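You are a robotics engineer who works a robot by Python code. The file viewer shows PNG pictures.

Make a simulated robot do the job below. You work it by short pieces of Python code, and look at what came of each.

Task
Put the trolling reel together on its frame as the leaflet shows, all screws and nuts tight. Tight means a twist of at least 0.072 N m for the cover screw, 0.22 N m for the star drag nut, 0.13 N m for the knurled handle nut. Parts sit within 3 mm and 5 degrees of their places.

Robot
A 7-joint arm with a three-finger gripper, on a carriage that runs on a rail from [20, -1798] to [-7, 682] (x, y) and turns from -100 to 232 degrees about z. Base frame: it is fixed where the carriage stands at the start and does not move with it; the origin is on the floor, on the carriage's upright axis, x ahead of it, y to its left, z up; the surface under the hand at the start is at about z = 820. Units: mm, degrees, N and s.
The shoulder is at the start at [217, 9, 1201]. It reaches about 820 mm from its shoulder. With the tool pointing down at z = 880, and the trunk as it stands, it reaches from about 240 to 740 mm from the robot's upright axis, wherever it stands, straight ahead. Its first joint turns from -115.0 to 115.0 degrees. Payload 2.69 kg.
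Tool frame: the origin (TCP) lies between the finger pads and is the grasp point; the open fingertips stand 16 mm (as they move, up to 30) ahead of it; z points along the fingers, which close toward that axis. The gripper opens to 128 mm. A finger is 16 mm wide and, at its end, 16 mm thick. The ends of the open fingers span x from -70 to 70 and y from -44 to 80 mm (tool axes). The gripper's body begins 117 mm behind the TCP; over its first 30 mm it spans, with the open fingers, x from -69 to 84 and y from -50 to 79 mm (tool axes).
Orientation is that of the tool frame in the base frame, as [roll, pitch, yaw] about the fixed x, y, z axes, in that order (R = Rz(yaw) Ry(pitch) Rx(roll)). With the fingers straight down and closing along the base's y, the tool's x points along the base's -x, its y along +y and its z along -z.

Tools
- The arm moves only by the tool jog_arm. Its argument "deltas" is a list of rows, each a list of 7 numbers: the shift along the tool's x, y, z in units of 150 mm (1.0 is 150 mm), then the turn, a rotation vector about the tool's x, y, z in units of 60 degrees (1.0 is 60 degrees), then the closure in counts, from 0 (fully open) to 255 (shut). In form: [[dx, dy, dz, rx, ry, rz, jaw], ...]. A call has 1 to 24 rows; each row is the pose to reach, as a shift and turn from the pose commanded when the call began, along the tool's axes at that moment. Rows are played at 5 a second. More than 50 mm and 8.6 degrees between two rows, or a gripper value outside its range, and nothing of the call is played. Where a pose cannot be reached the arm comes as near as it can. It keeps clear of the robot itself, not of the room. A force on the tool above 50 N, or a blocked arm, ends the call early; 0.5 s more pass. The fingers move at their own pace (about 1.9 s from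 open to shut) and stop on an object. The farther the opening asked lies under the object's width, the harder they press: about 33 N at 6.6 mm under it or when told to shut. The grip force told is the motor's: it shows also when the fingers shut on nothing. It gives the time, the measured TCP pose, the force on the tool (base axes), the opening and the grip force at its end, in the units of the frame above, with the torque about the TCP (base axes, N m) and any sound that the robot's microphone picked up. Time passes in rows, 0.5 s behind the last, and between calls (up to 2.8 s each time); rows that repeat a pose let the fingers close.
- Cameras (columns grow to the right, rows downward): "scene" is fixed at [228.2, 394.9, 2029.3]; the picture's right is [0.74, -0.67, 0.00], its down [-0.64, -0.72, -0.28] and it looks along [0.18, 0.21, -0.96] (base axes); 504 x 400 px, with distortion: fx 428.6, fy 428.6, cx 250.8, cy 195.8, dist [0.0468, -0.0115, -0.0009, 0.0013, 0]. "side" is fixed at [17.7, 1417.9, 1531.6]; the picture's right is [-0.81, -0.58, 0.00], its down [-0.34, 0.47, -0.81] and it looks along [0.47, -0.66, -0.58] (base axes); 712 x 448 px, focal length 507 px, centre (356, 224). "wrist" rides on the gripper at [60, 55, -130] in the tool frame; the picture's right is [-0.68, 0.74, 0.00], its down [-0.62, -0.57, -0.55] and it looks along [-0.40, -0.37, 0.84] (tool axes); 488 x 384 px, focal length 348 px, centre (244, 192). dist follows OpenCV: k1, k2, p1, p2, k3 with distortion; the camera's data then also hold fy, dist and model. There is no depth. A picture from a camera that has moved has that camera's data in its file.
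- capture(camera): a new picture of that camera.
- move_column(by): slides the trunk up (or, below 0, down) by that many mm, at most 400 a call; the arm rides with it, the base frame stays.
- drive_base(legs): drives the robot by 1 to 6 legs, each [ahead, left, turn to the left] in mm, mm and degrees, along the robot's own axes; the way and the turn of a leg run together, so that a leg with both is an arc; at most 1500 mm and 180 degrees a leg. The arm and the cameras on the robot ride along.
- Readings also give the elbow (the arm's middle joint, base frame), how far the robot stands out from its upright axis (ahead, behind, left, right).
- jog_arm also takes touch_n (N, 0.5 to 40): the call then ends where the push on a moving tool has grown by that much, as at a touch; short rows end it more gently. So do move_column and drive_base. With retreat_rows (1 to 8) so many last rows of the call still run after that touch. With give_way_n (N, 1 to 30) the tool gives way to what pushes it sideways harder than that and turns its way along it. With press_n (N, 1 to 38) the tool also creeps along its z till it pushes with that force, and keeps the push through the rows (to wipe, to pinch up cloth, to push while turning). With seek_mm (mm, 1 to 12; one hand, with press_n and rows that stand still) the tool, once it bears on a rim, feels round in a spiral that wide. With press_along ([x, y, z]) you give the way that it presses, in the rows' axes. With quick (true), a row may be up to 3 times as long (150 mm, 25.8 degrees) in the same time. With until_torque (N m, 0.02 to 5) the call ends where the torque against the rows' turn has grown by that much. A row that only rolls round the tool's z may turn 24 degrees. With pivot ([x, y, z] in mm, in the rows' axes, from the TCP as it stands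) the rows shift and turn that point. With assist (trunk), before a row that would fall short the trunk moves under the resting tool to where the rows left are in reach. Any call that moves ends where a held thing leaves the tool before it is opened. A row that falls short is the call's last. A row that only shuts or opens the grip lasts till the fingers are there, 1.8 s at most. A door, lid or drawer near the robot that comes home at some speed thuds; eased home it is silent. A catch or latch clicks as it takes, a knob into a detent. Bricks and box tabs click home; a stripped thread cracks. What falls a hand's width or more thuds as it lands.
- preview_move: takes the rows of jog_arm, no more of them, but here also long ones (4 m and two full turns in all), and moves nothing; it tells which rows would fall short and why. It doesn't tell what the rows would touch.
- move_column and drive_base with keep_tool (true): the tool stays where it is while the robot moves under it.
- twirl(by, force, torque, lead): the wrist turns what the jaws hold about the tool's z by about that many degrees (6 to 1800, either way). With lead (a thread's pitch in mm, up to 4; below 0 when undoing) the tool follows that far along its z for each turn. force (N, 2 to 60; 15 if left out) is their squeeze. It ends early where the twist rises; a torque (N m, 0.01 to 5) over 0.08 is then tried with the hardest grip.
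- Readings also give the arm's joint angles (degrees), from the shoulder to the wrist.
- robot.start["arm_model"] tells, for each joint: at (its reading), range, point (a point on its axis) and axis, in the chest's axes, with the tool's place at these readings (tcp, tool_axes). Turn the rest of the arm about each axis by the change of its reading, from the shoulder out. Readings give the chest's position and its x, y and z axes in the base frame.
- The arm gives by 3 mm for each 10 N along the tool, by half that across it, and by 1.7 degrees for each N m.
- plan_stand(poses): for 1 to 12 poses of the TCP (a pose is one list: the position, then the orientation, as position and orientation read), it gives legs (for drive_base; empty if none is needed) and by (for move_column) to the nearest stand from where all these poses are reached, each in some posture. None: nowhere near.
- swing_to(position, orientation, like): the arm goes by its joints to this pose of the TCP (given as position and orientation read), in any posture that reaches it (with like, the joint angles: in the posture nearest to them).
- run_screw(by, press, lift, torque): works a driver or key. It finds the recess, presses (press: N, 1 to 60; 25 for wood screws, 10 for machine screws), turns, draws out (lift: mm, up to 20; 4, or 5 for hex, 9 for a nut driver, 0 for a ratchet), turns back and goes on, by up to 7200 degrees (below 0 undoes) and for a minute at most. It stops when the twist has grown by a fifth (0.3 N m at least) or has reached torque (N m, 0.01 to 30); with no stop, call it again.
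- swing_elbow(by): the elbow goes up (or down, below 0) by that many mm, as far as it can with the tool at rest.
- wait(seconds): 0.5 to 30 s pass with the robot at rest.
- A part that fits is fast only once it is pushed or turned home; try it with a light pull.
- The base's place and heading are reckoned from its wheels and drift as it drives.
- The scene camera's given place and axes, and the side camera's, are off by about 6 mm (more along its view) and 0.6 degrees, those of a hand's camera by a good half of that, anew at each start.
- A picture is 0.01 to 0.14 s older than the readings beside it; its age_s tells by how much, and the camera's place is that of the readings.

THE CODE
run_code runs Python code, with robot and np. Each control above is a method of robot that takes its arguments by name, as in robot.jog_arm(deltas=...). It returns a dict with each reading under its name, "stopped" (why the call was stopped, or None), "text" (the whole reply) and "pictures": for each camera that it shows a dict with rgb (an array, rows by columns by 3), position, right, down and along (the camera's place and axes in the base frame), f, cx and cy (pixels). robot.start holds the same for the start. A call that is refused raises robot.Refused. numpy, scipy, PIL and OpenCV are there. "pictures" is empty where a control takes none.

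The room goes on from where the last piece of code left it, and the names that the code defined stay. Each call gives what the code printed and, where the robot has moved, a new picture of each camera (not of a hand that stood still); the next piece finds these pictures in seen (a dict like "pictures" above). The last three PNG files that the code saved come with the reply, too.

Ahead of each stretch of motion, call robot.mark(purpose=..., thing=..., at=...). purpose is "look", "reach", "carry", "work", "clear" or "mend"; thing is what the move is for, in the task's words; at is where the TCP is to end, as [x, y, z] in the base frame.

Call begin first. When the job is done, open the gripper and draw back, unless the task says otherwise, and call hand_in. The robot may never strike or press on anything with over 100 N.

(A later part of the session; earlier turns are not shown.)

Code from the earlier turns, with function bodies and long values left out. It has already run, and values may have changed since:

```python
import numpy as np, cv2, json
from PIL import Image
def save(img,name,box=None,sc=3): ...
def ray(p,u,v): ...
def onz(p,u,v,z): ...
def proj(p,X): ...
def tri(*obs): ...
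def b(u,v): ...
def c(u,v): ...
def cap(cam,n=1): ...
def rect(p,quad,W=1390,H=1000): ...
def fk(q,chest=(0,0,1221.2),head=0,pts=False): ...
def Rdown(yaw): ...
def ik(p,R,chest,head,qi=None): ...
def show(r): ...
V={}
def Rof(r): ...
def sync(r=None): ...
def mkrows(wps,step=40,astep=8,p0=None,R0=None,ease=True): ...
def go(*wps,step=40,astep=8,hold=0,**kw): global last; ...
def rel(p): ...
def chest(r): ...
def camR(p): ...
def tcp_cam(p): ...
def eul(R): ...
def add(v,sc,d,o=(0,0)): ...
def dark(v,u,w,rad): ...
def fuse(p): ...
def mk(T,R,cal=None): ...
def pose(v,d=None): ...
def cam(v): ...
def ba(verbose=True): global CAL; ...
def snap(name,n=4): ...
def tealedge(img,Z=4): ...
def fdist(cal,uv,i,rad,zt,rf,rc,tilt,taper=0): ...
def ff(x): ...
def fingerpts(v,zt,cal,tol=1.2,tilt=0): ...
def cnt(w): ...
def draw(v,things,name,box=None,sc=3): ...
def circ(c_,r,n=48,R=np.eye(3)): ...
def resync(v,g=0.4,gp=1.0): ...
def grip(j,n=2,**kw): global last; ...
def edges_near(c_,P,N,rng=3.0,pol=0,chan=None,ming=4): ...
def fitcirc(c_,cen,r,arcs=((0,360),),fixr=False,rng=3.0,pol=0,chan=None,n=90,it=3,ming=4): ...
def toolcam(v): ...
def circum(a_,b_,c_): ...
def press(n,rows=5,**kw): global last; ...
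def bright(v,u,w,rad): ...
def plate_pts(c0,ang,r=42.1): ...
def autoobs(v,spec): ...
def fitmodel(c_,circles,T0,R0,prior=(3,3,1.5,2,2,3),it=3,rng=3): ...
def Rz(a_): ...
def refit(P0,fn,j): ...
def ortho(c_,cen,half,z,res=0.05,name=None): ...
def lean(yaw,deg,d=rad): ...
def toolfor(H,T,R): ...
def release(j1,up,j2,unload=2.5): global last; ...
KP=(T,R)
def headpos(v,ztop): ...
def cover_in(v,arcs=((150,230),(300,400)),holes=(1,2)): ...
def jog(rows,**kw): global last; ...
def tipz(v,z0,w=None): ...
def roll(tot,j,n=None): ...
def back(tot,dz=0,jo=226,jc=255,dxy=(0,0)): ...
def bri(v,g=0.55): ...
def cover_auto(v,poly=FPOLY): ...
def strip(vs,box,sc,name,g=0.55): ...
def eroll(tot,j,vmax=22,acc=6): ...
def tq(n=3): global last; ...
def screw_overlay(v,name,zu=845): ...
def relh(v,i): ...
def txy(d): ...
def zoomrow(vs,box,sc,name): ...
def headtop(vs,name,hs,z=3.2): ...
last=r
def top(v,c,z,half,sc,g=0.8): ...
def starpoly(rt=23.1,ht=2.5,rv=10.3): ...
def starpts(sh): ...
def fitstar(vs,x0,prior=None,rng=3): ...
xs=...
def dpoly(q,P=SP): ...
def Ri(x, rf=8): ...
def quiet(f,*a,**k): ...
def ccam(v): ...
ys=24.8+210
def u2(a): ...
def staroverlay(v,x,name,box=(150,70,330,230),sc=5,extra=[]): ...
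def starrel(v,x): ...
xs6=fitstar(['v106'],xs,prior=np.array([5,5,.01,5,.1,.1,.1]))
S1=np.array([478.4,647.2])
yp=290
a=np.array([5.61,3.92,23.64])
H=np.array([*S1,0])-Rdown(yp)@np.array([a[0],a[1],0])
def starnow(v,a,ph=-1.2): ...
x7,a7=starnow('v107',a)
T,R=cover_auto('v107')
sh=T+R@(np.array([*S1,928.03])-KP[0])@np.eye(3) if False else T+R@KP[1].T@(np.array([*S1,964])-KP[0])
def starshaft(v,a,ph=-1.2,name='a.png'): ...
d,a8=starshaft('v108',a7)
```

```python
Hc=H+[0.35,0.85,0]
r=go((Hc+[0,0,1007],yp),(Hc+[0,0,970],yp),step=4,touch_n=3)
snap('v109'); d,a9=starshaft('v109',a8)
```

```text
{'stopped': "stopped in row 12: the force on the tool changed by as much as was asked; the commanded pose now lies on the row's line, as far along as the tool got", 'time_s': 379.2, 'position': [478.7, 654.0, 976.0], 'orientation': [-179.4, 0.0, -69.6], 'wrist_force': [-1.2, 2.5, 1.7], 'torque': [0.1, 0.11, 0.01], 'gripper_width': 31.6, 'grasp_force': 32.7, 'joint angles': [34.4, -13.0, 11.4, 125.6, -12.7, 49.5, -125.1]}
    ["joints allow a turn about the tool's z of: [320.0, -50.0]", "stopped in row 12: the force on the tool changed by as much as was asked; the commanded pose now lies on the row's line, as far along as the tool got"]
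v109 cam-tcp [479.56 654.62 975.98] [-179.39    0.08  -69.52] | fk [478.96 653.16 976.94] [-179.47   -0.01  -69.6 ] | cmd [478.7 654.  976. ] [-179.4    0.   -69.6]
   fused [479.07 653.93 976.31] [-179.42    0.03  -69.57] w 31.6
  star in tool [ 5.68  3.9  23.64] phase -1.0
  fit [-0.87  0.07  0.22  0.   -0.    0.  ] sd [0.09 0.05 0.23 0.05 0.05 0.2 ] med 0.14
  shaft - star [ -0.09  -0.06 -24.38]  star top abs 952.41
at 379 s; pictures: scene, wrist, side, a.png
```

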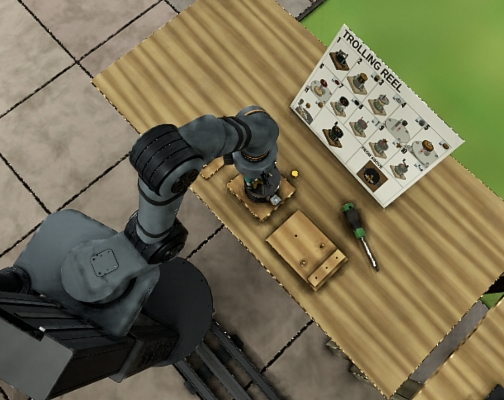

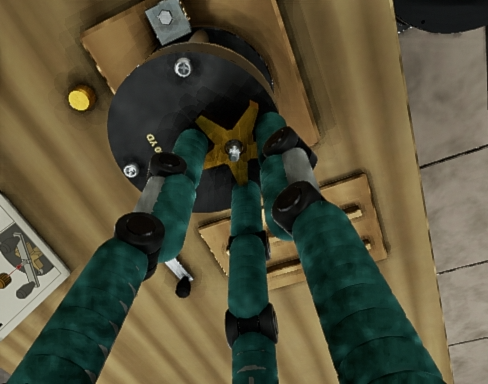

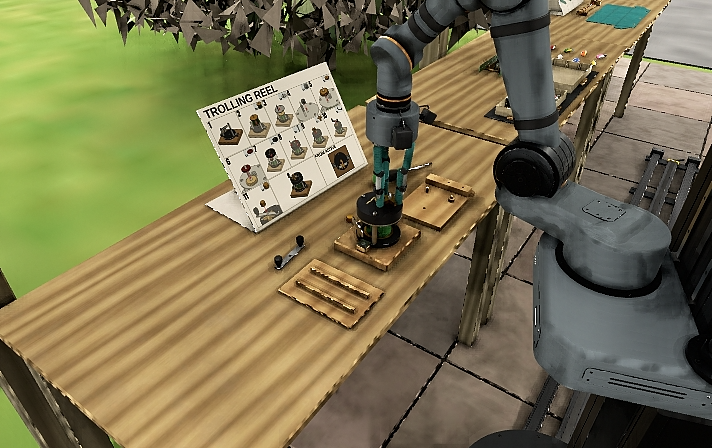

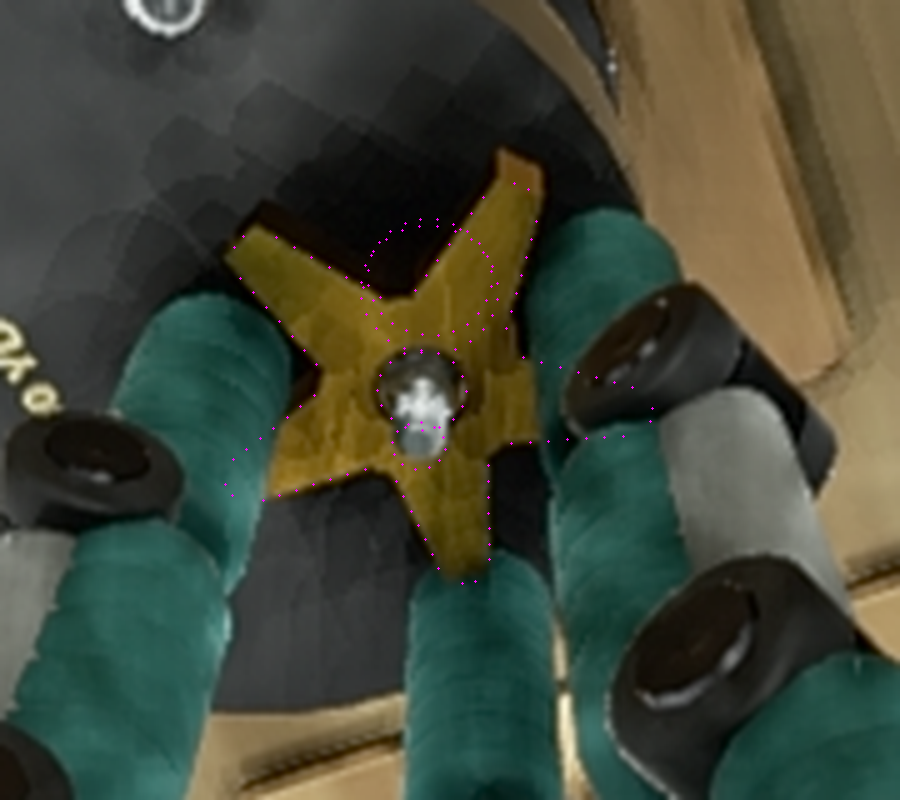

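```python
robot.mark(purpose='work',thing='star drag nut',at=[478.4,647.2,971])
PV=[5.68,3.9,23.64]
try:
    r=jog([[0,0,0,0,0,0,255]]*3+eroll(180,255,vmax=16,acc=4),press_n=4,pivot=PV)
except robot.Refused as e:
    print('refused',e)
    r=jog([[0,0,0,0,0,0,255]]*2+eroll(170,255,vmax=8.5,acc=4),press_n=4,pivot=PV)
snap('v110'); d,a10=starshaft('v110',a9)
```

```text
{'stopped': None, 'time_s': 383.1, 'position': [475.4, 641.1, 975.3], 'orientation': [179.6, 0.2, 110.2], 'wrist_force': [-3.4, 2.8, 2.5], 'torque': [0.03, -0.01, 0.05], 'gripper_width': 31.6, 'grasp_force': 33.3, 'joint angles': [9.0, 28.8, 13.0, 123.4, -13.2, 50.4, 38.6]}
    ["joints allow a turn about the tool's z of: [140.0, -230.0]"]
v110 cam-tcp [476.56 640.69 975.47] [179.74   0.3  110.33] | fk [475.45 640.65 976.22] [179.72   0.18 110.21] | cmd [475.4 641.1 975.3] [179.6   0.2 110.2]
   fused [475.8  640.81 975.66] [179.69   0.23 110.25] w 31.6
  star in tool [ 5.73  3.87 23.64] phase -1.1
  fit [-0.78  0.47  0.24  0.01  0.   -0.  ] sd [0.04 0.04 0.14 0.05 0.05 0.2 ] med 0.13
  shaft - star [  0.02   0.19 -23.75]  star top abs 951.78
at 383 s; pictures: scene, wrist, side, a.png
```

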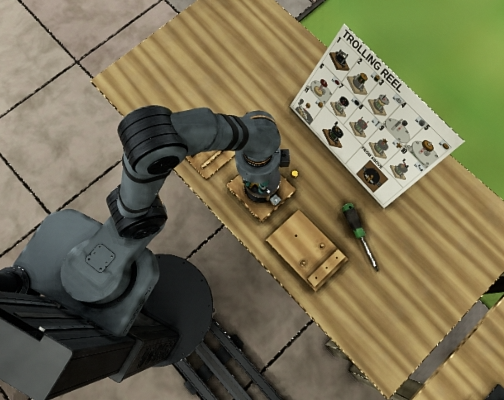

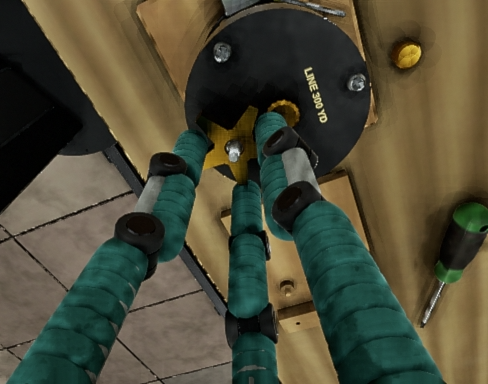

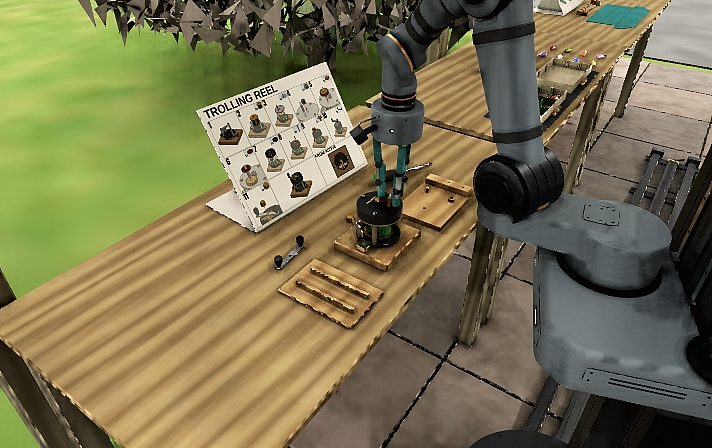

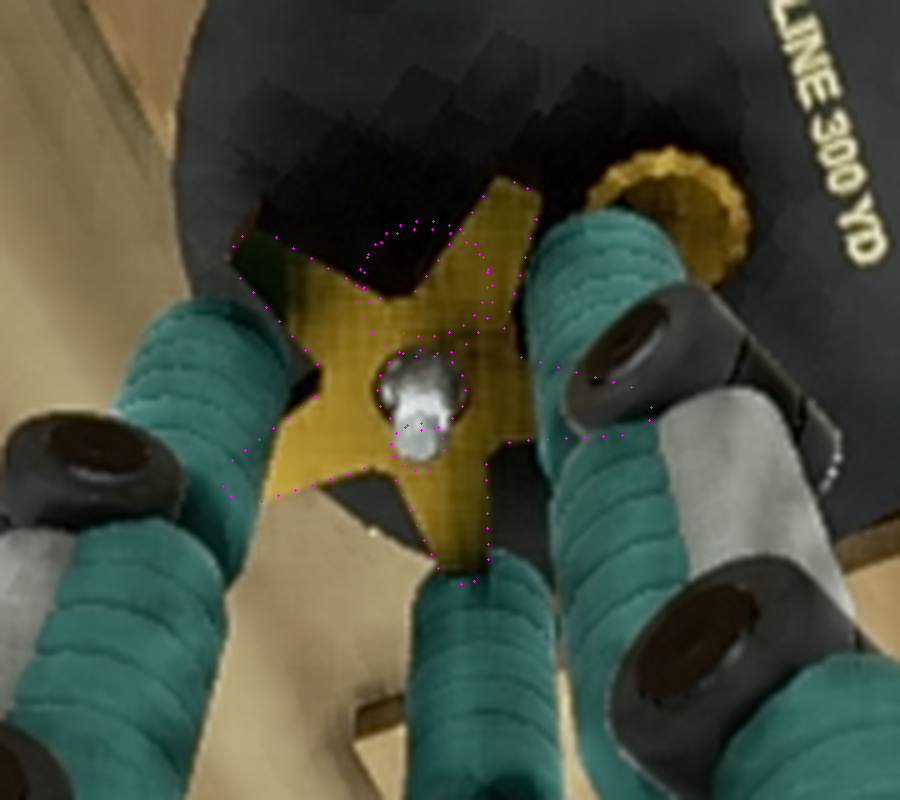

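```python
dx,dy=txy((-0.4,0.4))
r=jog([[dx/150,dy/150,-1.0/150,0,0,0,255]]+[[dx/150,dy/150,-2.0/150,0,0,0,255]]*3)
```

```text
{'stopped': None, 'time_s': 384.0, 'position': [475.4, 641.1, 975.3], 'orientation': [179.6, 0.3, 110.2], 'wrist_force': [-0.8, 3.7, 0.8], 'torque': [0.02, -0.06, 0.05], 'gripper_width': 31.6, 'grasp_force': 32.9, 'joint angles': [9.1, 28.9, 12.9, 123.5, -13.1, 50.3, 38.5]}
    ['mean force: [-0.28, 3.58, 0.41]', "joints allow a turn about the tool's z of: [140.0, -230.0]"]
at 384 s; pictures: scene, wrist, side
```

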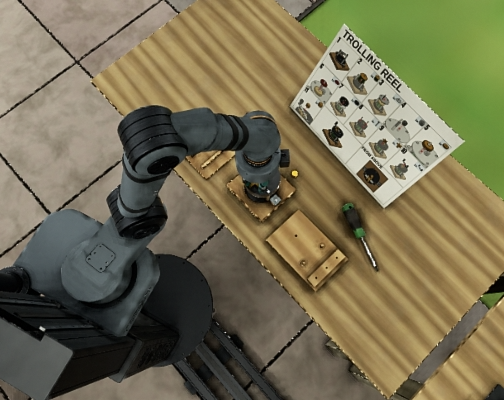

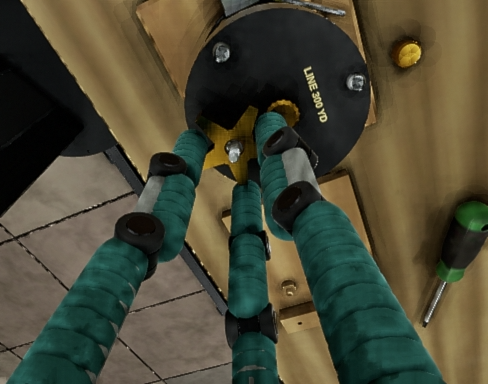

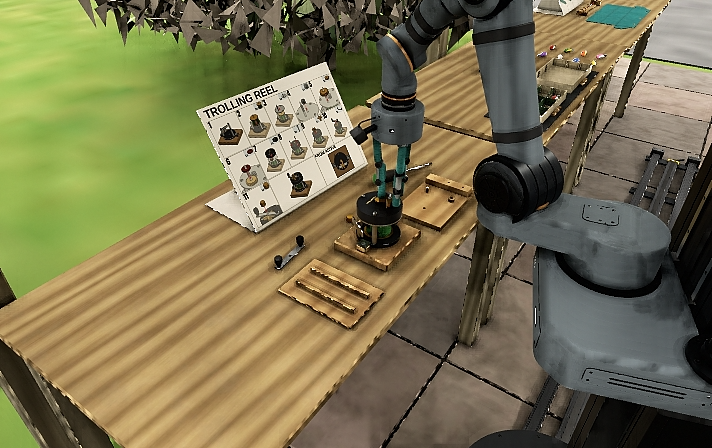

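```python
PV=[5.7,3.88,23.64]
dx,dy=txy((0.0,0.4))
rows=eroll(125,255,vmax=20,acc=5); n=len(rows)
rows=[[dx/150*(i+1)/n,dy/150*(i+1)/n,-0.8/150*(i+1)/n,*r_[3:]] for i,r_ in enumerate(rows)]
r=jog(rows,pivot=PV)
r=robot.wait(seconds=0.5); show(r)
snap('v111'); d,a11=starshaft('v111',a10)
```

```text
Traceback (most recent call last):
  File "code130", line 5, in <module>
    r=jog(rows,pivot=PV)
  File "code67", line 4, in jog
    last=robot.jog_arm(deltas=[[float(x) for x in r] for r in rows],**kw); show(last); JAW[0]=rows[-1][6]; sync(); return last
Refused: row 4 steps farther than a row can; nothing moved
at 384 s; pictures: scene, wrist, side
```

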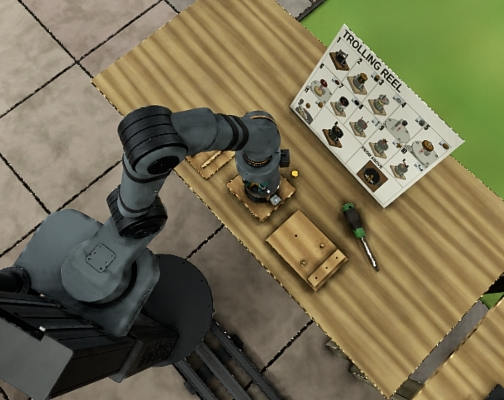

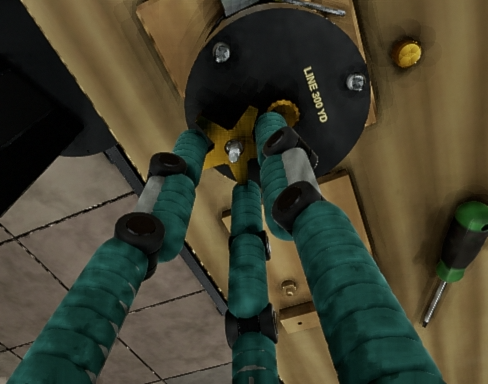

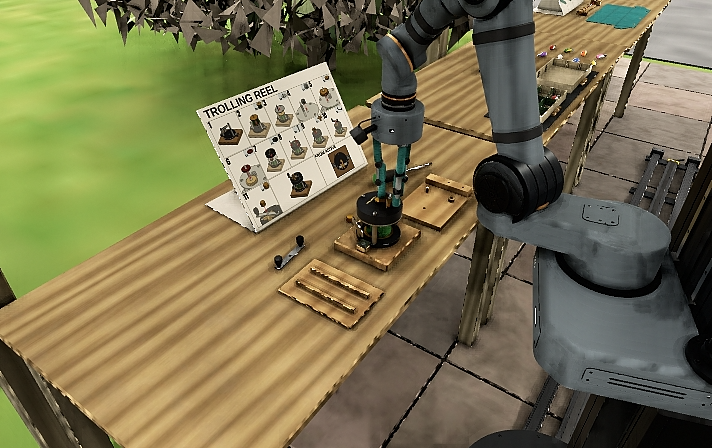

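```python
def srows(tot,sh,j=255,vmax=15.8,acc=5):
    rows=eroll(tot,j,vmax=vmax,acc=acc)
    return [[*(np.array(sh)/150*abs(r_[5]*60/tot)),*r_[3:]] for r_ in rows]
r=jog(srows(125,[dx,dy,-0.8],vmax=15.5),pivot=PV)
r=robot.wait(seconds=0.5); show(r)
snap('v111'); d,a11=starshaft('v111',a10)
```

```text
{'stopped': None, 'time_s': 386.5, 'position': [472.1, 652.6, 973.8], 'orientation': [180.0, -0.5, -14.7], 'wrist_force': [-0.1, 1.5, -6.8], 'torque': [0.01, -0.02, 0.01], 'gripper_width': 31.6, 'grasp_force': 32.9, 'joint angles': [-9.3, 52.5, 17.1, 117.0, -14.1, 53.1, 157.3]}
    ["joints allow a turn about the tool's z of: [20.0, -360.0]"]
{'stopped': None, 'time_s': 387.0, 'position': [472.1, 652.6, 973.8], 'orientation': [180.0, -0.5, -14.7], 'wrist_force': [-0.4, 0.8, -6.4], 'torque': [0.03, -0.01, -0.02], 'gripper_width': 31.6, 'grasp_force': 32.7, 'joint angles': [-9.3, 52.5, 17.1, 117.0, -14.1, 53.1, 157.3]}
    ['mean force: [-0.79, 1.17, -6.51]']
v111 cam-tcp [472.59 653.4  974.54] [179.94  -0.3  -14.41] | fk [472.74 652.56 975.36] [179.89  -0.35 -14.6 ] | cmd [472.1 652.6 973.8] [180.   -0.5 -14.7]
   fused [472.48 652.85 974.56] [179.95  -0.38 -14.57] w 31.6
  star in tool [ 5.79  3.91 23.64] phase -0.8
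  fit [-1.19  0.5  -0.46  0.01 -0.    0.  ] sd [0.04 0.04 0.13 0.05 0.05 0.2 ] med 0.12
  shaft - star [ -0.04   0.14 -23.4 ]  star top abs 951.43
at 387 s; pictures: scene, wrist, side, a.png
```

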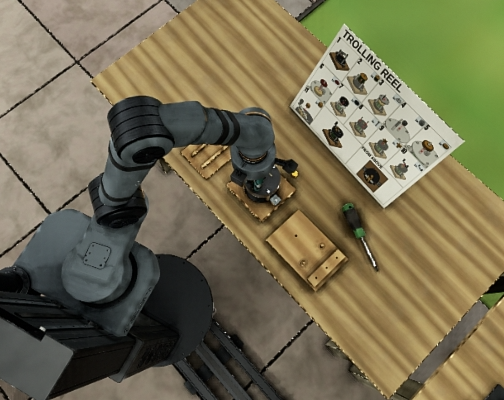

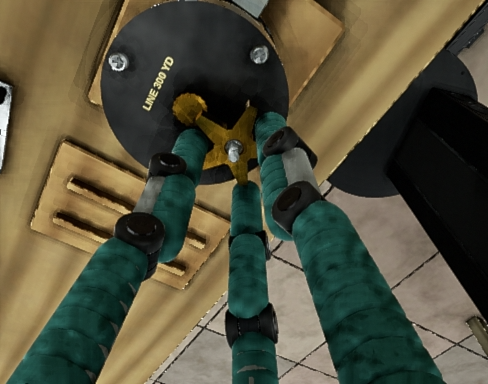

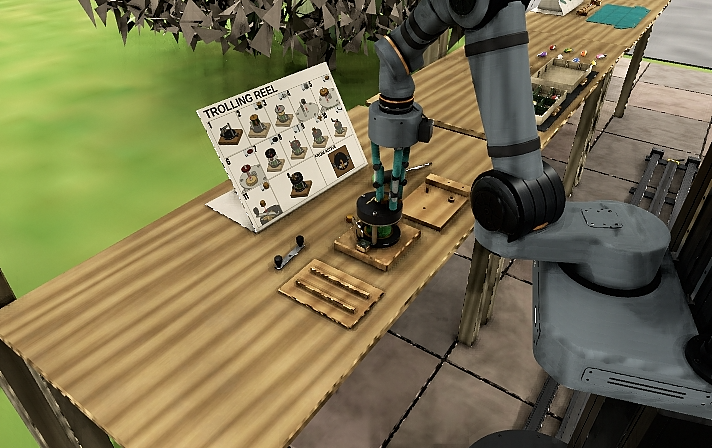

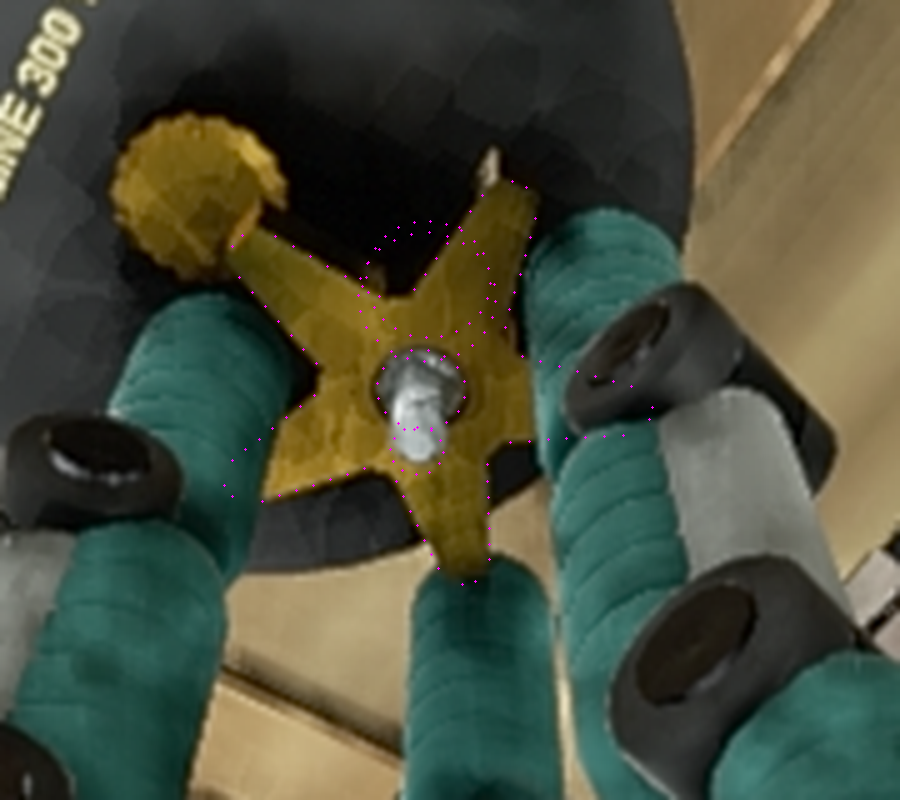

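```python
def backstar(tot,dz=0,dxy=(0,0),a=np.array([5.75,3.85,0])):
    sh=a-Rz(-tot)@a+[dxy[0],dxy[1],dz]
    rows=[[0,0,0,0,0,0,126]]+srows(-tot,sh,126,vmax=23.5,acc=12)
    rows+=[rows[-1],rows[-1][:6]+[255],rows[-1][:6]+[255]]
    return jog(rows)
r=backstar(288,1.3)
snap('v112'); d,a12=starshaft('v112',a11)
```

```text
{'stopped': None, 'time_s': 392.5, 'position': [481.4, 654.1, 974.8], 'orientation': [-179.5, 0.1, -86.7], 'wrist_force': [0.4, 0.8, 0.7], 'torque': [0.03, -0.02, 0.03], 'gripper_width': 31.6, 'grasp_force': 33.0, 'joint angles': [31.0, -7.7, 11.6, 125.6, -12.7, 49.2, -109.9]}
    ['mean force: [0.2, 0.42, 0.09]', "joints allow a turn about the tool's z of: [300.0, -70.0]"]
v112 cam-tcp [481.78 654.6  975.04] [-179.5     0.14  -86.44] | fk [481.75 653.4  975.28] [-179.44    0.06  -86.55] | cmd [481.4 654.1 974.8] [-179.5    0.1  -86.7]
   fused [481.64 654.03 975.04] [-179.48    0.1   -86.56] w 31.6
  star in tool [ 5.6   3.73 23.64] phase -0.9
  fit [-0.22  0.92  0.62  0.   -0.01  0.  ] sd [0.1  0.04 0.25 0.05 0.05 0.2 ] med 0.12
  shaft - star [ -0.28  -0.16 -22.71]  star top abs 950.74
at 393 s; pictures: scene, wrist, side, a.png
```

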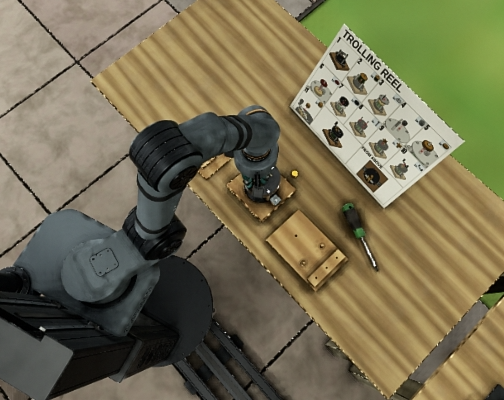

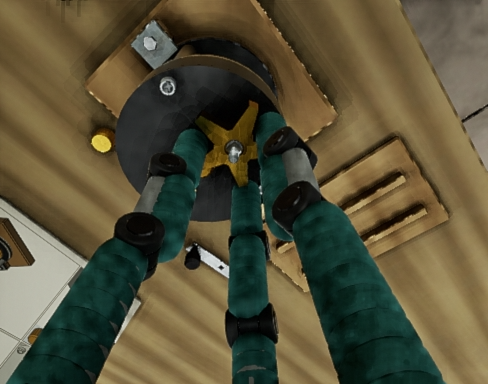

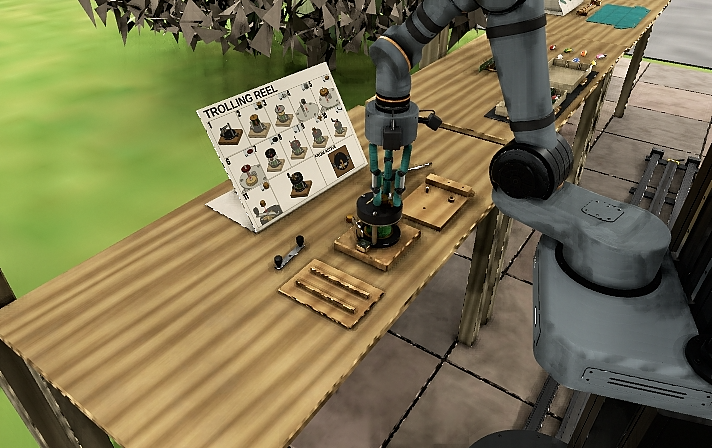

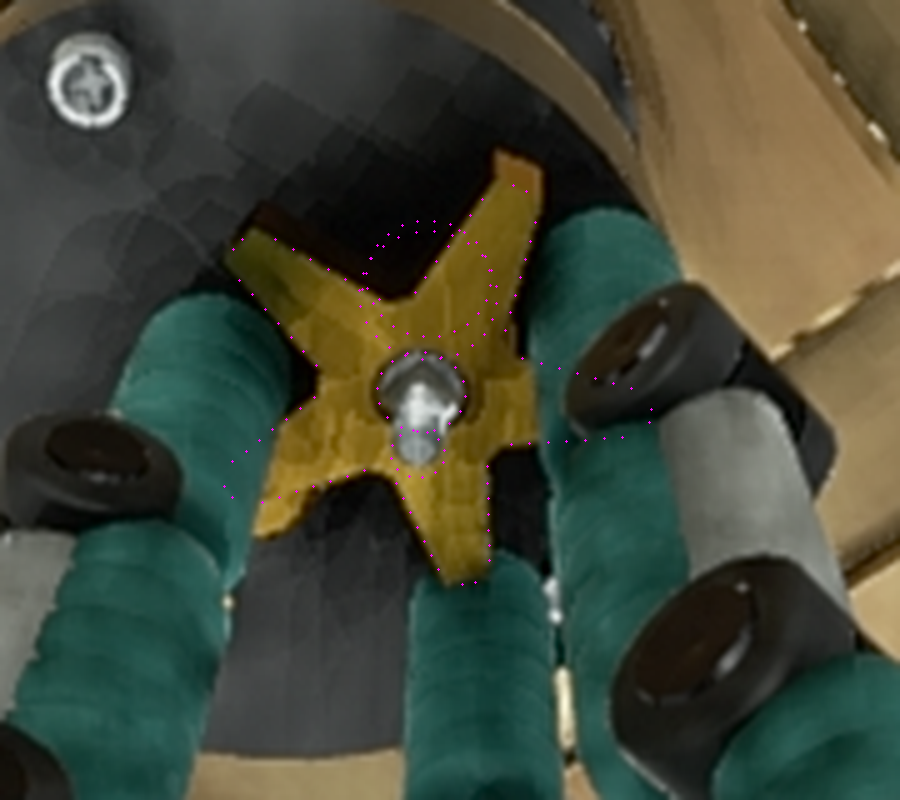

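```python
PV=[5.72,3.85,23.6]
def tcpabs(v):
    T,R=quiet(cover_auto,v); return 928.03+pose(v)[0][2]-T[2]
zs=951.4; k=0
def strokestar(name,tot=288,ut=0.12):
    global zs
    y0=last['orientation'][2]
    r=jog(srows(tot,[0,0,1.25*tot/360],vmax=15.3,acc=5),pivot=PV,until_torque=ut)
    dy=(y0-last['orientation'][2])%360; zs-=1.25*dy/360
    snap(name); print('  turned',round(dy),'star top est',round(zs,2),'tcp abs',round(tcpabs(name),2)); return r
r=strokestar('v113')
if not r['stopped']:
    backstar(288,-0.8); snap('v114'); print('  tcp abs',tcpabs('v114'))
    r=strokestar('v115')
    d,a15=starshaft('v115',a12)
```

```text
{'stopped': None, 'time_s': 398.1, 'position': [471.8, 652.0, 972.7], 'orientation': [179.9, -0.4, -14.4], 'wrist_force': [-1.4, 1.1, -0.5], 'torque': [0.0, -0.06, -0.03], 'gripper_width': 31.6, 'grasp_force': 32.7, 'joint angles': [-10.0, 53.4, 17.4, 116.9, -14.0, 52.7, 157.1]}
    ["joints allow a turn about the tool's z of: [20.0, -360.0]"]
v113 cam-tcp [473.07 654.11 973.79] [179.86  -0.46 -14.37] | fk [472.57 652.35 972.77] [179.86  -0.48 -14.46] | cmd [471.8 652.  972.7] [179.9  -0.4 -14.4]
   fused [472.48 652.82 973.09] [179.87  -0.45 -14.41] w 31.6
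  turned 288 star top est 950.4 tcp abs 973.63
{'stopped': None, 'time_s': 403.9, 'position': [481.0, 652.2, 976.8], 'orientation': [-179.6, -0.1, -86.6], 'wrist_force': [-0.4, -0.6, 0.0], 'torque': [-0.04, 0.01, 0.0], 'gripper_width': 31.6, 'grasp_force': 32.7, 'joint angles': [30.2, -6.7, 11.5, 125.4, -13.0, 49.7, -110.1]}
    ['mean force: [-0.18, -0.18, -0.05]', "joints allow a turn about the tool's z of: [300.0, -70.0]"]
v114 cam-tcp [482.26 653.19 976.33] [-179.57   -0.08  -86.54] | fk [481.56 653.75 975.2 ] [-179.58   -0.03  -86.58] | cmd [481.  652.2 976.8] [-179.6   -0.1  -86.6]
   fused [481.6  653.05 976.11] [-179.58   -0.07  -86.57] w 31.6
  tcp abs 975.7207650231414
{'stopped': None, 'time_s': 408.5, 'position': [472.8, 652.9, 974.5], 'orientation': [179.9, -0.4, -14.6], 'wrist_force': [1.1, 1.6, 2.8], 'torque': [0.03, 0.03, 0.04], 'gripper_width': 31.6, 'grasp_force': 33.0, 'joint angles': [-10.4, 53.9, 17.5, 116.4, -14.0, 53.2, 156.9]}
    ["joints allow a turn about the tool's z of: [20.0, -360.0]"]
v115 cam-tcp [472.36 653.01 975.42] [179.94  -0.5  -14.59] | fk [472.82 653.08 974.  ] [179.97  -0.48 -14.61] | cmd [472.8 652.9 974.5] [179.9  -0.4 -14.6]
   fused [472.66 653.   974.64] [179.93  -0.46 -14.6 ] w 31.6
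  turned 288 star top est 949.4 tcp abs 974.76
  star in tool [ 6.37  4.54 23.65] phase -0.8
  fit [-0.95  0.33 -0.12  0.    0.   -0.  ] sd [0.04 0.05 0.13 0.05 0.05 0.2 ] med 0.12
  shaft - star [ -0.41   0.61 -23.14]  star top abs 951.17
at 408 s; pictures: scene, wrist, side, a.png
```

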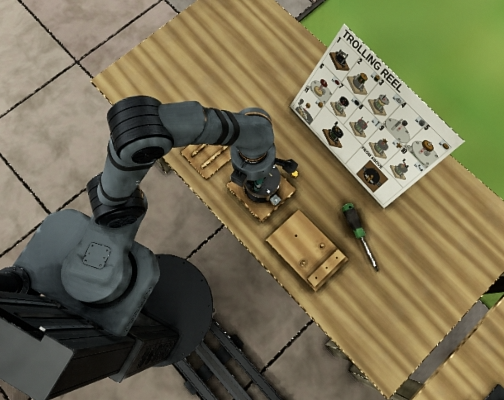

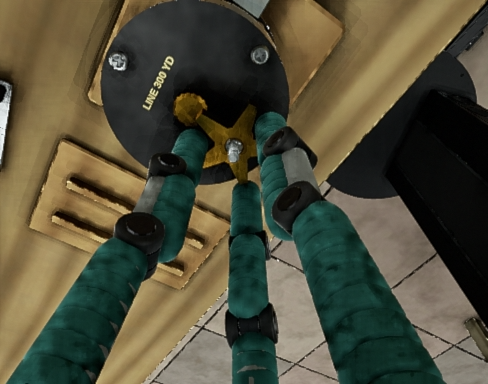

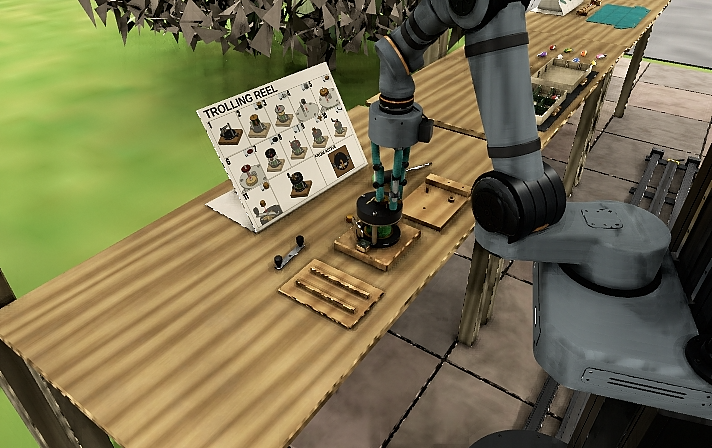

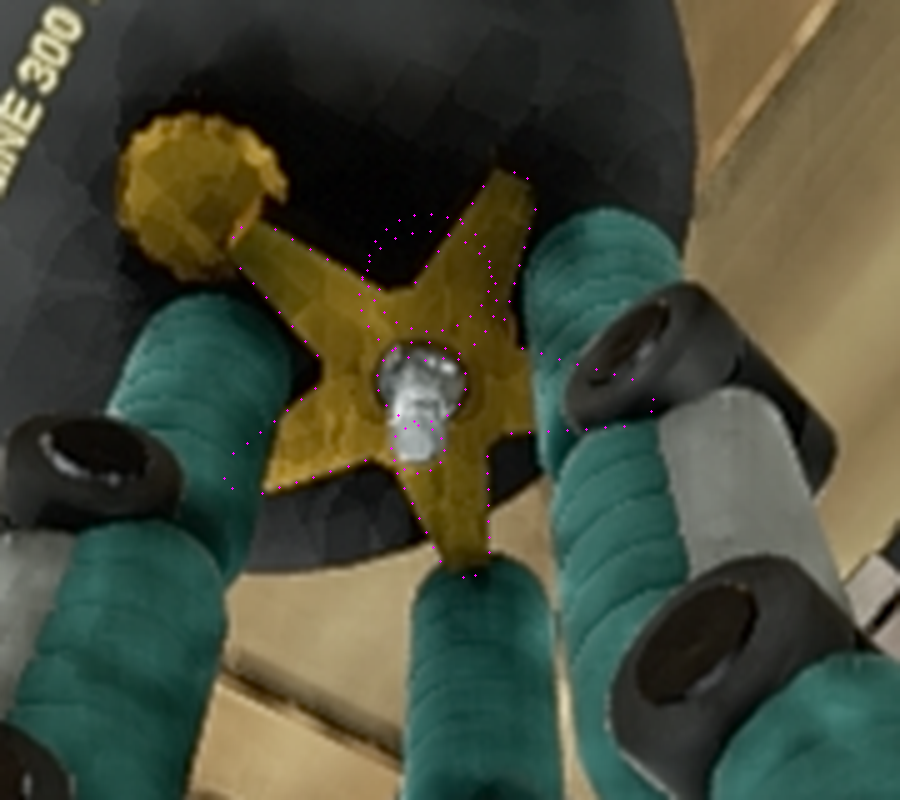

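```python
for k in range(2):
    want=max(zs+24.3,971.6); cur=tcpabs(list(V.keys())[-1])
    backstar(288,float(np.clip(cur-want,-1.5,1.5))); snap(f'v116_{k}a'); print('  tcp abs',tcpabs(f'v116_{k}a'),'want',want)
    r=strokestar(f'v116_{k}b')
    if r['stopped']: break
vv=list(V.keys())[-1]
d,a16=starshaft(vv,np.array([5.72,3.85,tcpabs(vv)-zs]))
```

```text
{'stopped': None, 'time_s': 413.6, 'position': [480.7, 653.2, 973.3], 'orientation': [-179.5, -0.2, -86.6], 'wrist_force': [-0.6, 0.1, 0.5], 'torque': [-0.01, -0.01, -0.04], 'gripper_width': 31.6, 'grasp_force': 32.8, 'joint angles': [31.5, -8.9, 11.7, 125.9, -13.0, 48.7, -108.7]}
    ['mean force: [-0.1, -0.28, 0.12]', "joints allow a turn about the tool's z of: [300.0, -70.0]"]
v116_0a cam-tcp [481.44 653.4  973.44] [-179.37   -0.16  -86.47] | fk [481.04 653.69 972.84] [-179.45   -0.23  -86.58] | cmd [480.7 653.2 973.3] [-179.5   -0.2  -86.6]
   fused [481.06 653.43 973.19] [-179.44   -0.2   -86.55] w 31.6
  tcp abs 973.5561587987848 want 973.7010416666666
{'stopped': 'stopped in row 16: the torque grew by the amount asked; the commanded pose is now the measured one', 'time_s': 417.2, 'position': [472.3, 642.9, 972.6], 'orientation': [179.4, 0.1, 66.2], 'wrist_force': [-0.1, -1.7, 0.2], 'torque': [0.03, -0.02, -0.11], 'gripper_width': 31.6, 'grasp_force': 33.4, 'joint angles': [1.8, 38.9, 14.1, 122.4, -13.3, 50.0, 80.1]}
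    ["joints allow a turn about the tool's z of: [100.0, -280.0]", 'stopped in row 16: the torque grew by the amount asked; the commanded pose is now the measured one']
v116_0b cam-tcp [471.02 641.85 974.43] [179.52   0.18  66.23] | fk [470.88 641.36 973.36] [179.42   0.09  66.09] | cmd [472.3 642.9 972.6] [179.4   0.1  66.2]
   fused [471.4  642.04 973.46] [179.45   0.12  66.17] w 31.6
  turned 207 star top est 948.68 tcp abs 972.88
  star in tool [ 5.84  3.76 24.19] phase -0.5
  fit [-1.   -1.26  0.59 -0.   -0.    0.  ] sd [0.06 0.04 0.11 0.05 0.05 0.2 ] med 0.1
  shaft - star [  0.02   0.22 -20.68]  star top abs 948.71
at 417 s; pictures: scene, wrist, side, a.png
```

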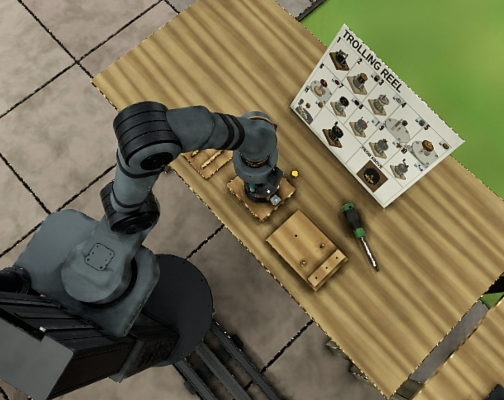

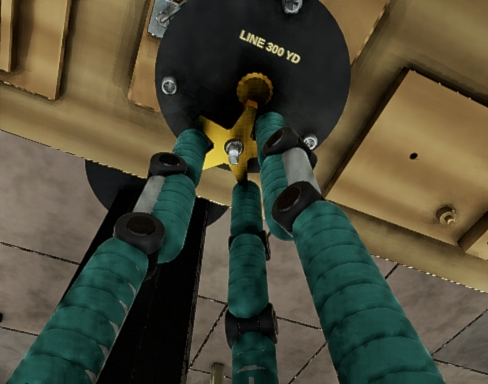

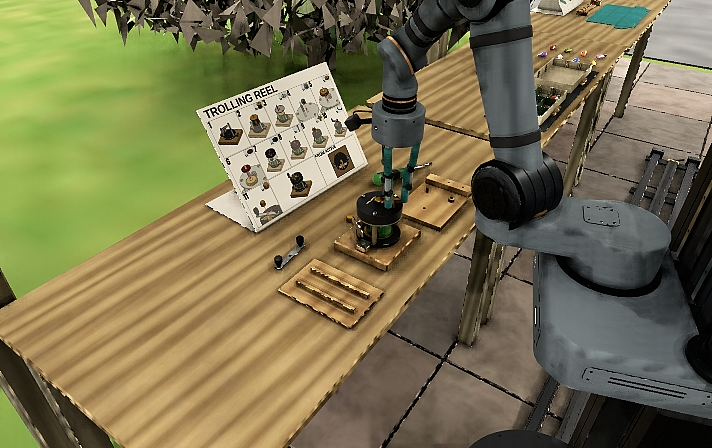

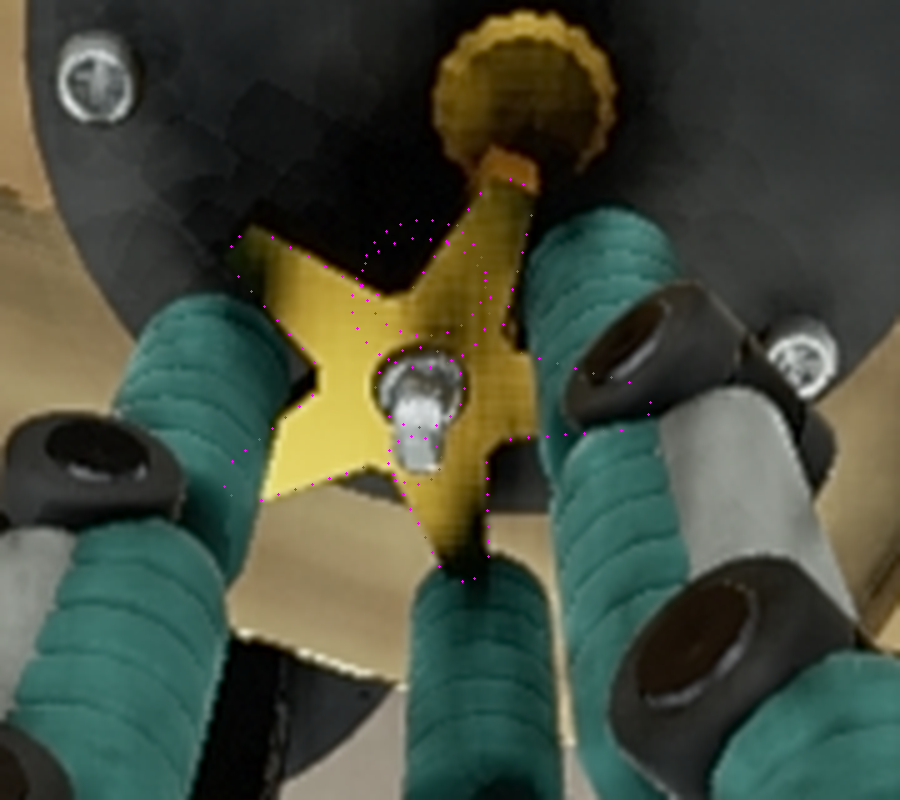

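```python
t0=tq(4)
ut=0.27-min(t0,0)
y0=last['orientation'][2]
r=jog([[0,0,0,0,0,a_/60,255] for a_ in np.cumsum([0.4,0.6,0.8]+[1.0]*21)],pivot=PV,until_torque=float(ut))
print(ut,y0-last['orientation'][2],r.get('text')[-300:])
```

```text
tz [-0.06, -0.05, -0.05, -0.04] yaw 66.3 w 31.6
{'stopped': 'stopped in row 19: the torque grew by the amount asked; the commanded pose is now the measured one', 'time_s': 427.0, 'position': [470.7, 645.2, 972.6], 'orientation': [179.5, 0.0, 49.8], 'wrist_force': [0.3, 0.1, -0.6], 'torque': [-0.01, 0.03, -0.12], 'gripper_width': 31.6, 'grasp_force': 33.1, 'joint angles': [-0.8, 42.0, 14.7, 121.5, -13.7, 50.4, 95.9]}
    ["joints allow a turn about the tool's z of: [80.0, -290.0]", 'stopped in row 19: the torque grew by the amount asked; the commanded pose is now the measured one']
0.32 16.5 0]
robot x, y, heading: [-9.8, 679.8, 20.0]
stands out: [542.0, 1002.0, 252.0, 2577.0]
chest position: [-8.0, 676.8, 1128.3]
chest axes: [[0.9403, 0.3403, 0.0], [-0.3403, 0.9403, 0.0], [0.0, 0.0, 1.0]]
stopped in row 19: the torque grew by the amount asked; the commanded pose is now the measured one
at 427 s; pictures: scene, wrist, side
```

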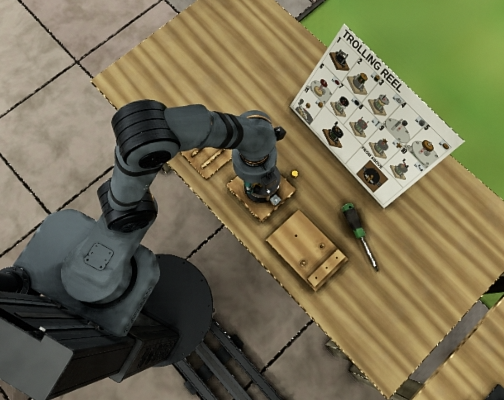

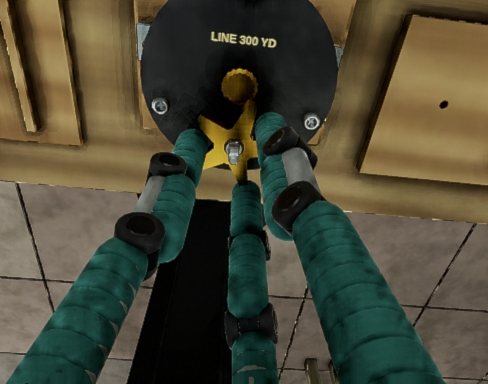

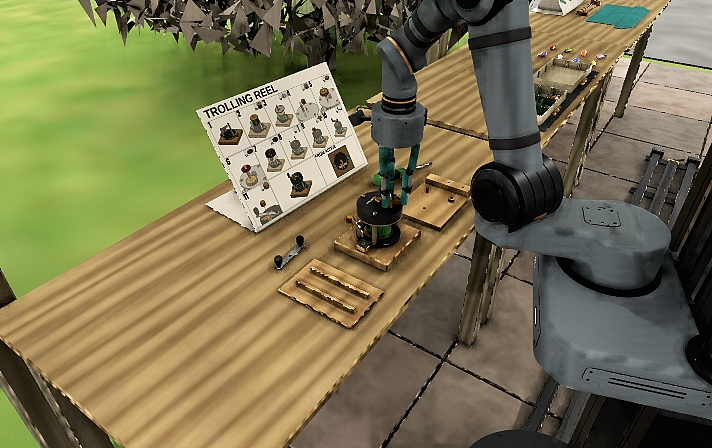

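```python
y0=last['orientation'][2]
r=jog([[0,0,0,0,0,a_/60,255] for a_ in np.cumsum([0.5]+[1.0]*7)],pivot=PV,until_torque=0.46)
print(y0-last['orientation'][2]); tq(2)
snap('v117'); d,a17=starshaft('v117',np.array([5.72,3.85,24.2]))
```

```text
{'stopped': None, 'time_s': 429.8, 'position': [470.6, 645.7, 972.6], 'orientation': [179.4, 0.3, 43.5], 'wrist_force': [-0.5, -2.6, 0.8], 'torque': [0.03, -0.03, 0.4], 'gripper_width': 31.6, 'grasp_force': 32.4, 'joint angles': [-1.8, 43.2, 15.0, 121.1, -13.9, 50.7, 102.1]}
    ["joints allow a turn about the tool's z of: [70.0, -300.0]"]
6.299999999999997
tz [0.31, 0.2] yaw 43.1 w 31.6
v117 cam-tcp [471.61 646.06 972.  ] [179.49   0.18  43.24] | fk [470.5  643.9  973.33] [179.37   0.21  43.14] | cmd [470.6 645.7 972.6] [179.4   0.3  43.5]
   fused [470.94 645.62 972.71] [179.45   0.2   43.16] w 31.6
  star in tool [ 5.98  3.51 24.2 ] phase 0.3
  fit [-0.57 -0.12 -0.09  0.   -0.    0.  ] sd [0.06 0.03 0.1  0.05 0.05 0.2 ] med 0.11
  shaft - star [  0.04   0.16 -20.59]  star top abs 948.62
at 431 s; pictures: scene, wrist, side, a.png
```

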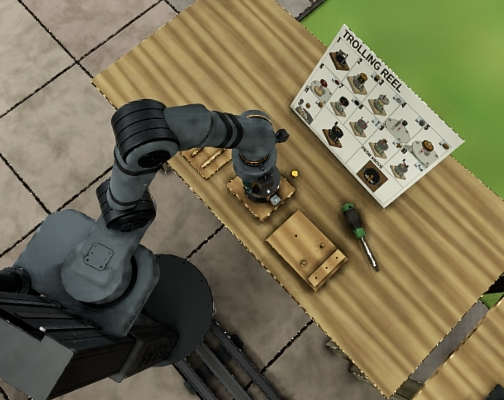

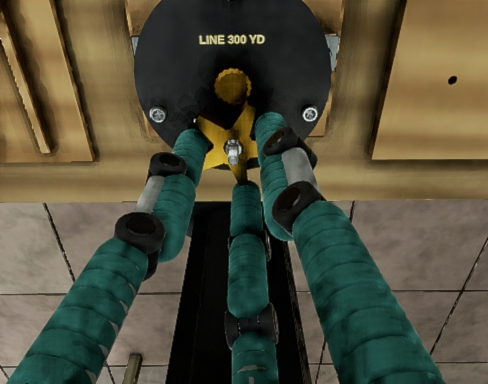

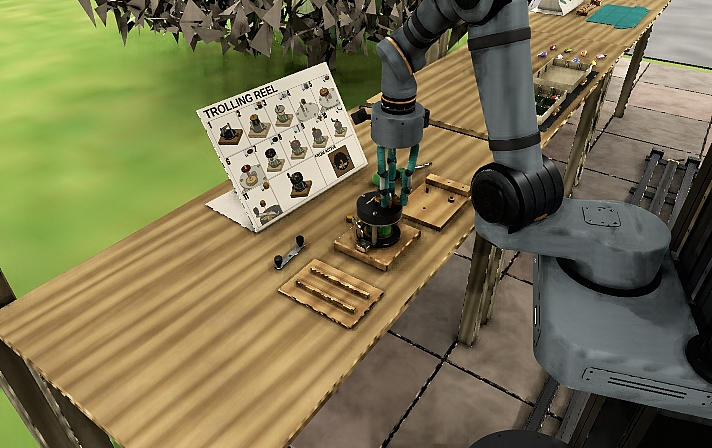

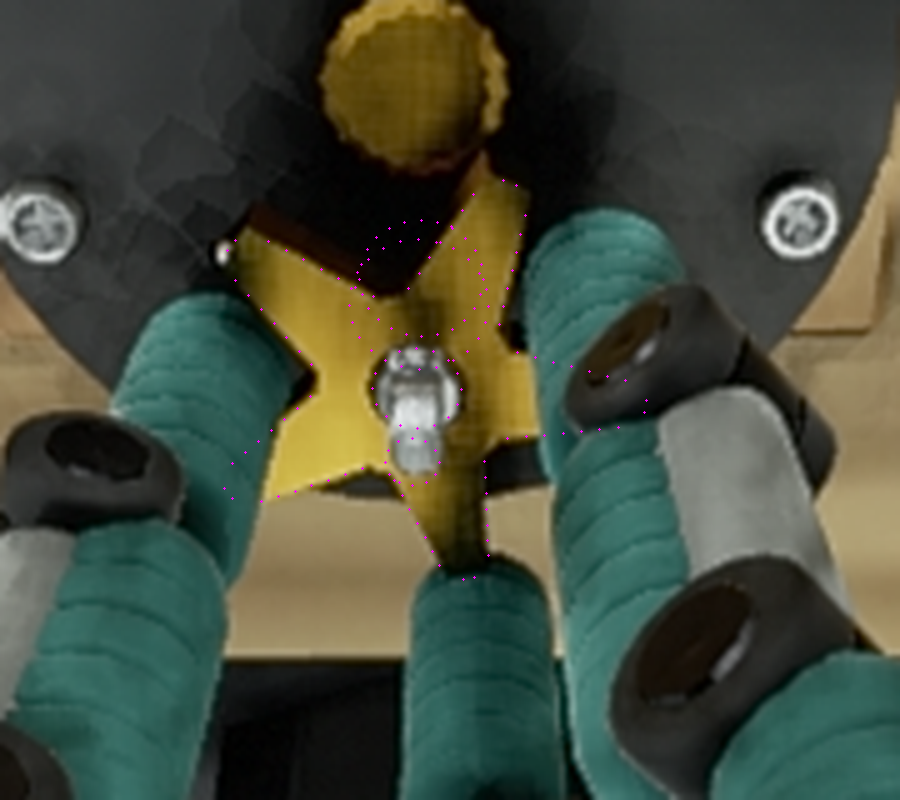

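```python
print(last['text'])
HC=(632.4,802.3)
def vis(v,P):
    u,w=proj(cam(v),P); return 10<u<478 and 10<w<374
cand=[v for v in V if vis(v,[*HC,824])]
print([(v,np.linalg.norm(np.array(cam(v)['position'])-[*HC,824]).round(0),proj(cam(v),[*HC,824]).round(0).tolist()) for v in cand])
```

```text
time_s: 430.8
position: [470.7, 646.9, 972.8]
orientation: [179.5, 0.2, 43.1]
wrist_force: [-0.8, -2.4, 0.2]
mean force: [-0.35, -2.33, -0.1]
torque: [0.01, 0.01, 0.2]
gripper_width: 31.6
grasp_force: 32.6
joint angles: [-1.9, 43.3, 15.0, 121.0, -14.0, 50.7, 102.5]
elbow: [295.3, 718.3, 1397.7]
trunk travel left (down, up): [-745.0, 245.0]
robot x, y, heading: [-9.8, 679.7, 20.0]
stands out: [541.0, 1002.0, 252.0, 2577.0]
chest position: [-7.9, 676.4, 1128.3]
chest axes: [[0.9403, 0.3403, 0.0001], [-0.3403, 0.9403, 0.0003], [0.0, -0.0004, 1.0]]
[('v0', np.float64(449.0), [304.0, 66.0]), ('v1', np.float64(359.0), [319.0, 90.0]), ('v7', np.float64(419.0), [477.0, 138.0]), ('v8', np.float64(355.0), [442.0, 202.0]), ('v9', np.float64(346.0), [451.0, 208.0]), ('v10', np.float64(345.0), [450.0, 208.0]), ('v11', np.float64(376.0), [430.0, 184.0]), ('v57', np.float64(404.0), [47.0, 234.0]), ('v58', np.float64(403.0), [46.0, 234.0]), ('v59', np.float64(419.0), [172.0, 292.0]), ('v60', np.float64(403.0), [45.0, 235.0]), ('v63', np.float64(418.0), [165.0, 291.0]), ('v65', np.float64(418.0), [157.0, 287.0]), ('v66', np.float64(421.0), [191.0, 294.0]), ('v67', np.float64(421.0), [204.0, 296.0]), ('v68', np.float64(420.0), [281.0, 296.0]), ('v69', np.float64(420.0), [289.0, 295.0]), ('v70', np.float64(439.0), [290.0, 275.0]), ('v74', np.float64(394.0), [221.0, 239.0]), ('v75', np.float64(373.0), [220.0, 257.0]), ('v78', np.float64(373.0), [206.0, 256.0]), ('v79', np.float64(359.0), [94.0, 208.0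]), ('v80_0', np.float64(359.0), [94.0, 208.0]), ('v80_1', np.float64(358.0), [92.0, 208.0]), ('v80_2', np.float64(359.0), [93.0, 208.0]), ('s2chk0', np.float64(359.0), [93.0, 208.0]), ('v90', np.float64(395.0), [159.0, 231.0]), ('v91', np.float64(376.0), [154.0, 246.0]), ('v92', np.float64(374.0), [154.0, 249.0]), ('v95a', np.float64(370.0), [123.0, 233.0]), ('v95b', np.float64(344.0), [20.0, 131.0]), ('v96_0a', np.float64(371.0), [122.0, 232.0]), ('v96_0b', np.float64(346.0), [20.0, 132.0]), ('v96_1a', np.float64(371.0), [122.0, 231.0]), ('v96_1b', np.float64(346.0), [21.0, 131.0]), ('v97a', np.float64(376.0), [181.0, 256.0]), ('v98a', np.float64(376.0), [171.0, 252.0]), ('v98b', np.float64(340.0), [460.0, 128.0]), ('v104', np.float64(261.0), [402.0, 192.0]), ('v105', np.float64(250.0), [411.0, 206.0]), ('v106', np.float64(248.0), [411.0, 208.0]), ('v107', np.float64(442.0), [173.0, 233.0]), ('v108', np.float64(435.0), [173.0, 238.0]), ('v109', np.float64(409.0), [166.0, 257.0]), ('v112', np.float64(410.0), [222.0, 268.0]), ('v114', np.float64(411.0), [222.0, 268.0]), ('v116_0a', np.float64(409.0), [222.0, 270.0])]
at 431 s; pictures: none, as the robot has not moved
```

```python
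vs=['v106','v104','s2chk0','v79','v9','v98b']
ims=[top(v,HC,823.5,60,8,0.7)[:,280:680] for v in vs]
for a_ in ims: cv2.circle(a_,(200,480),2,(255,0,255),-1)
Image.fromarray(np.hstack(ims[:3])).save('a.png'); Image.fromarray(np.hstack(ims[3:])).save('b.png')
Image.fromarray(bri('v106',0.7) if False else (255*(np.clip(V['v106']['rgb'],0,255)/255)**0.7).astype(np.uint8)).crop((330,160,488,260)).resize((158*8,800),Image.LANCZOS).save('c.png')
```

```text
at 431 s; pictures: a.png, b.png, c.png
```

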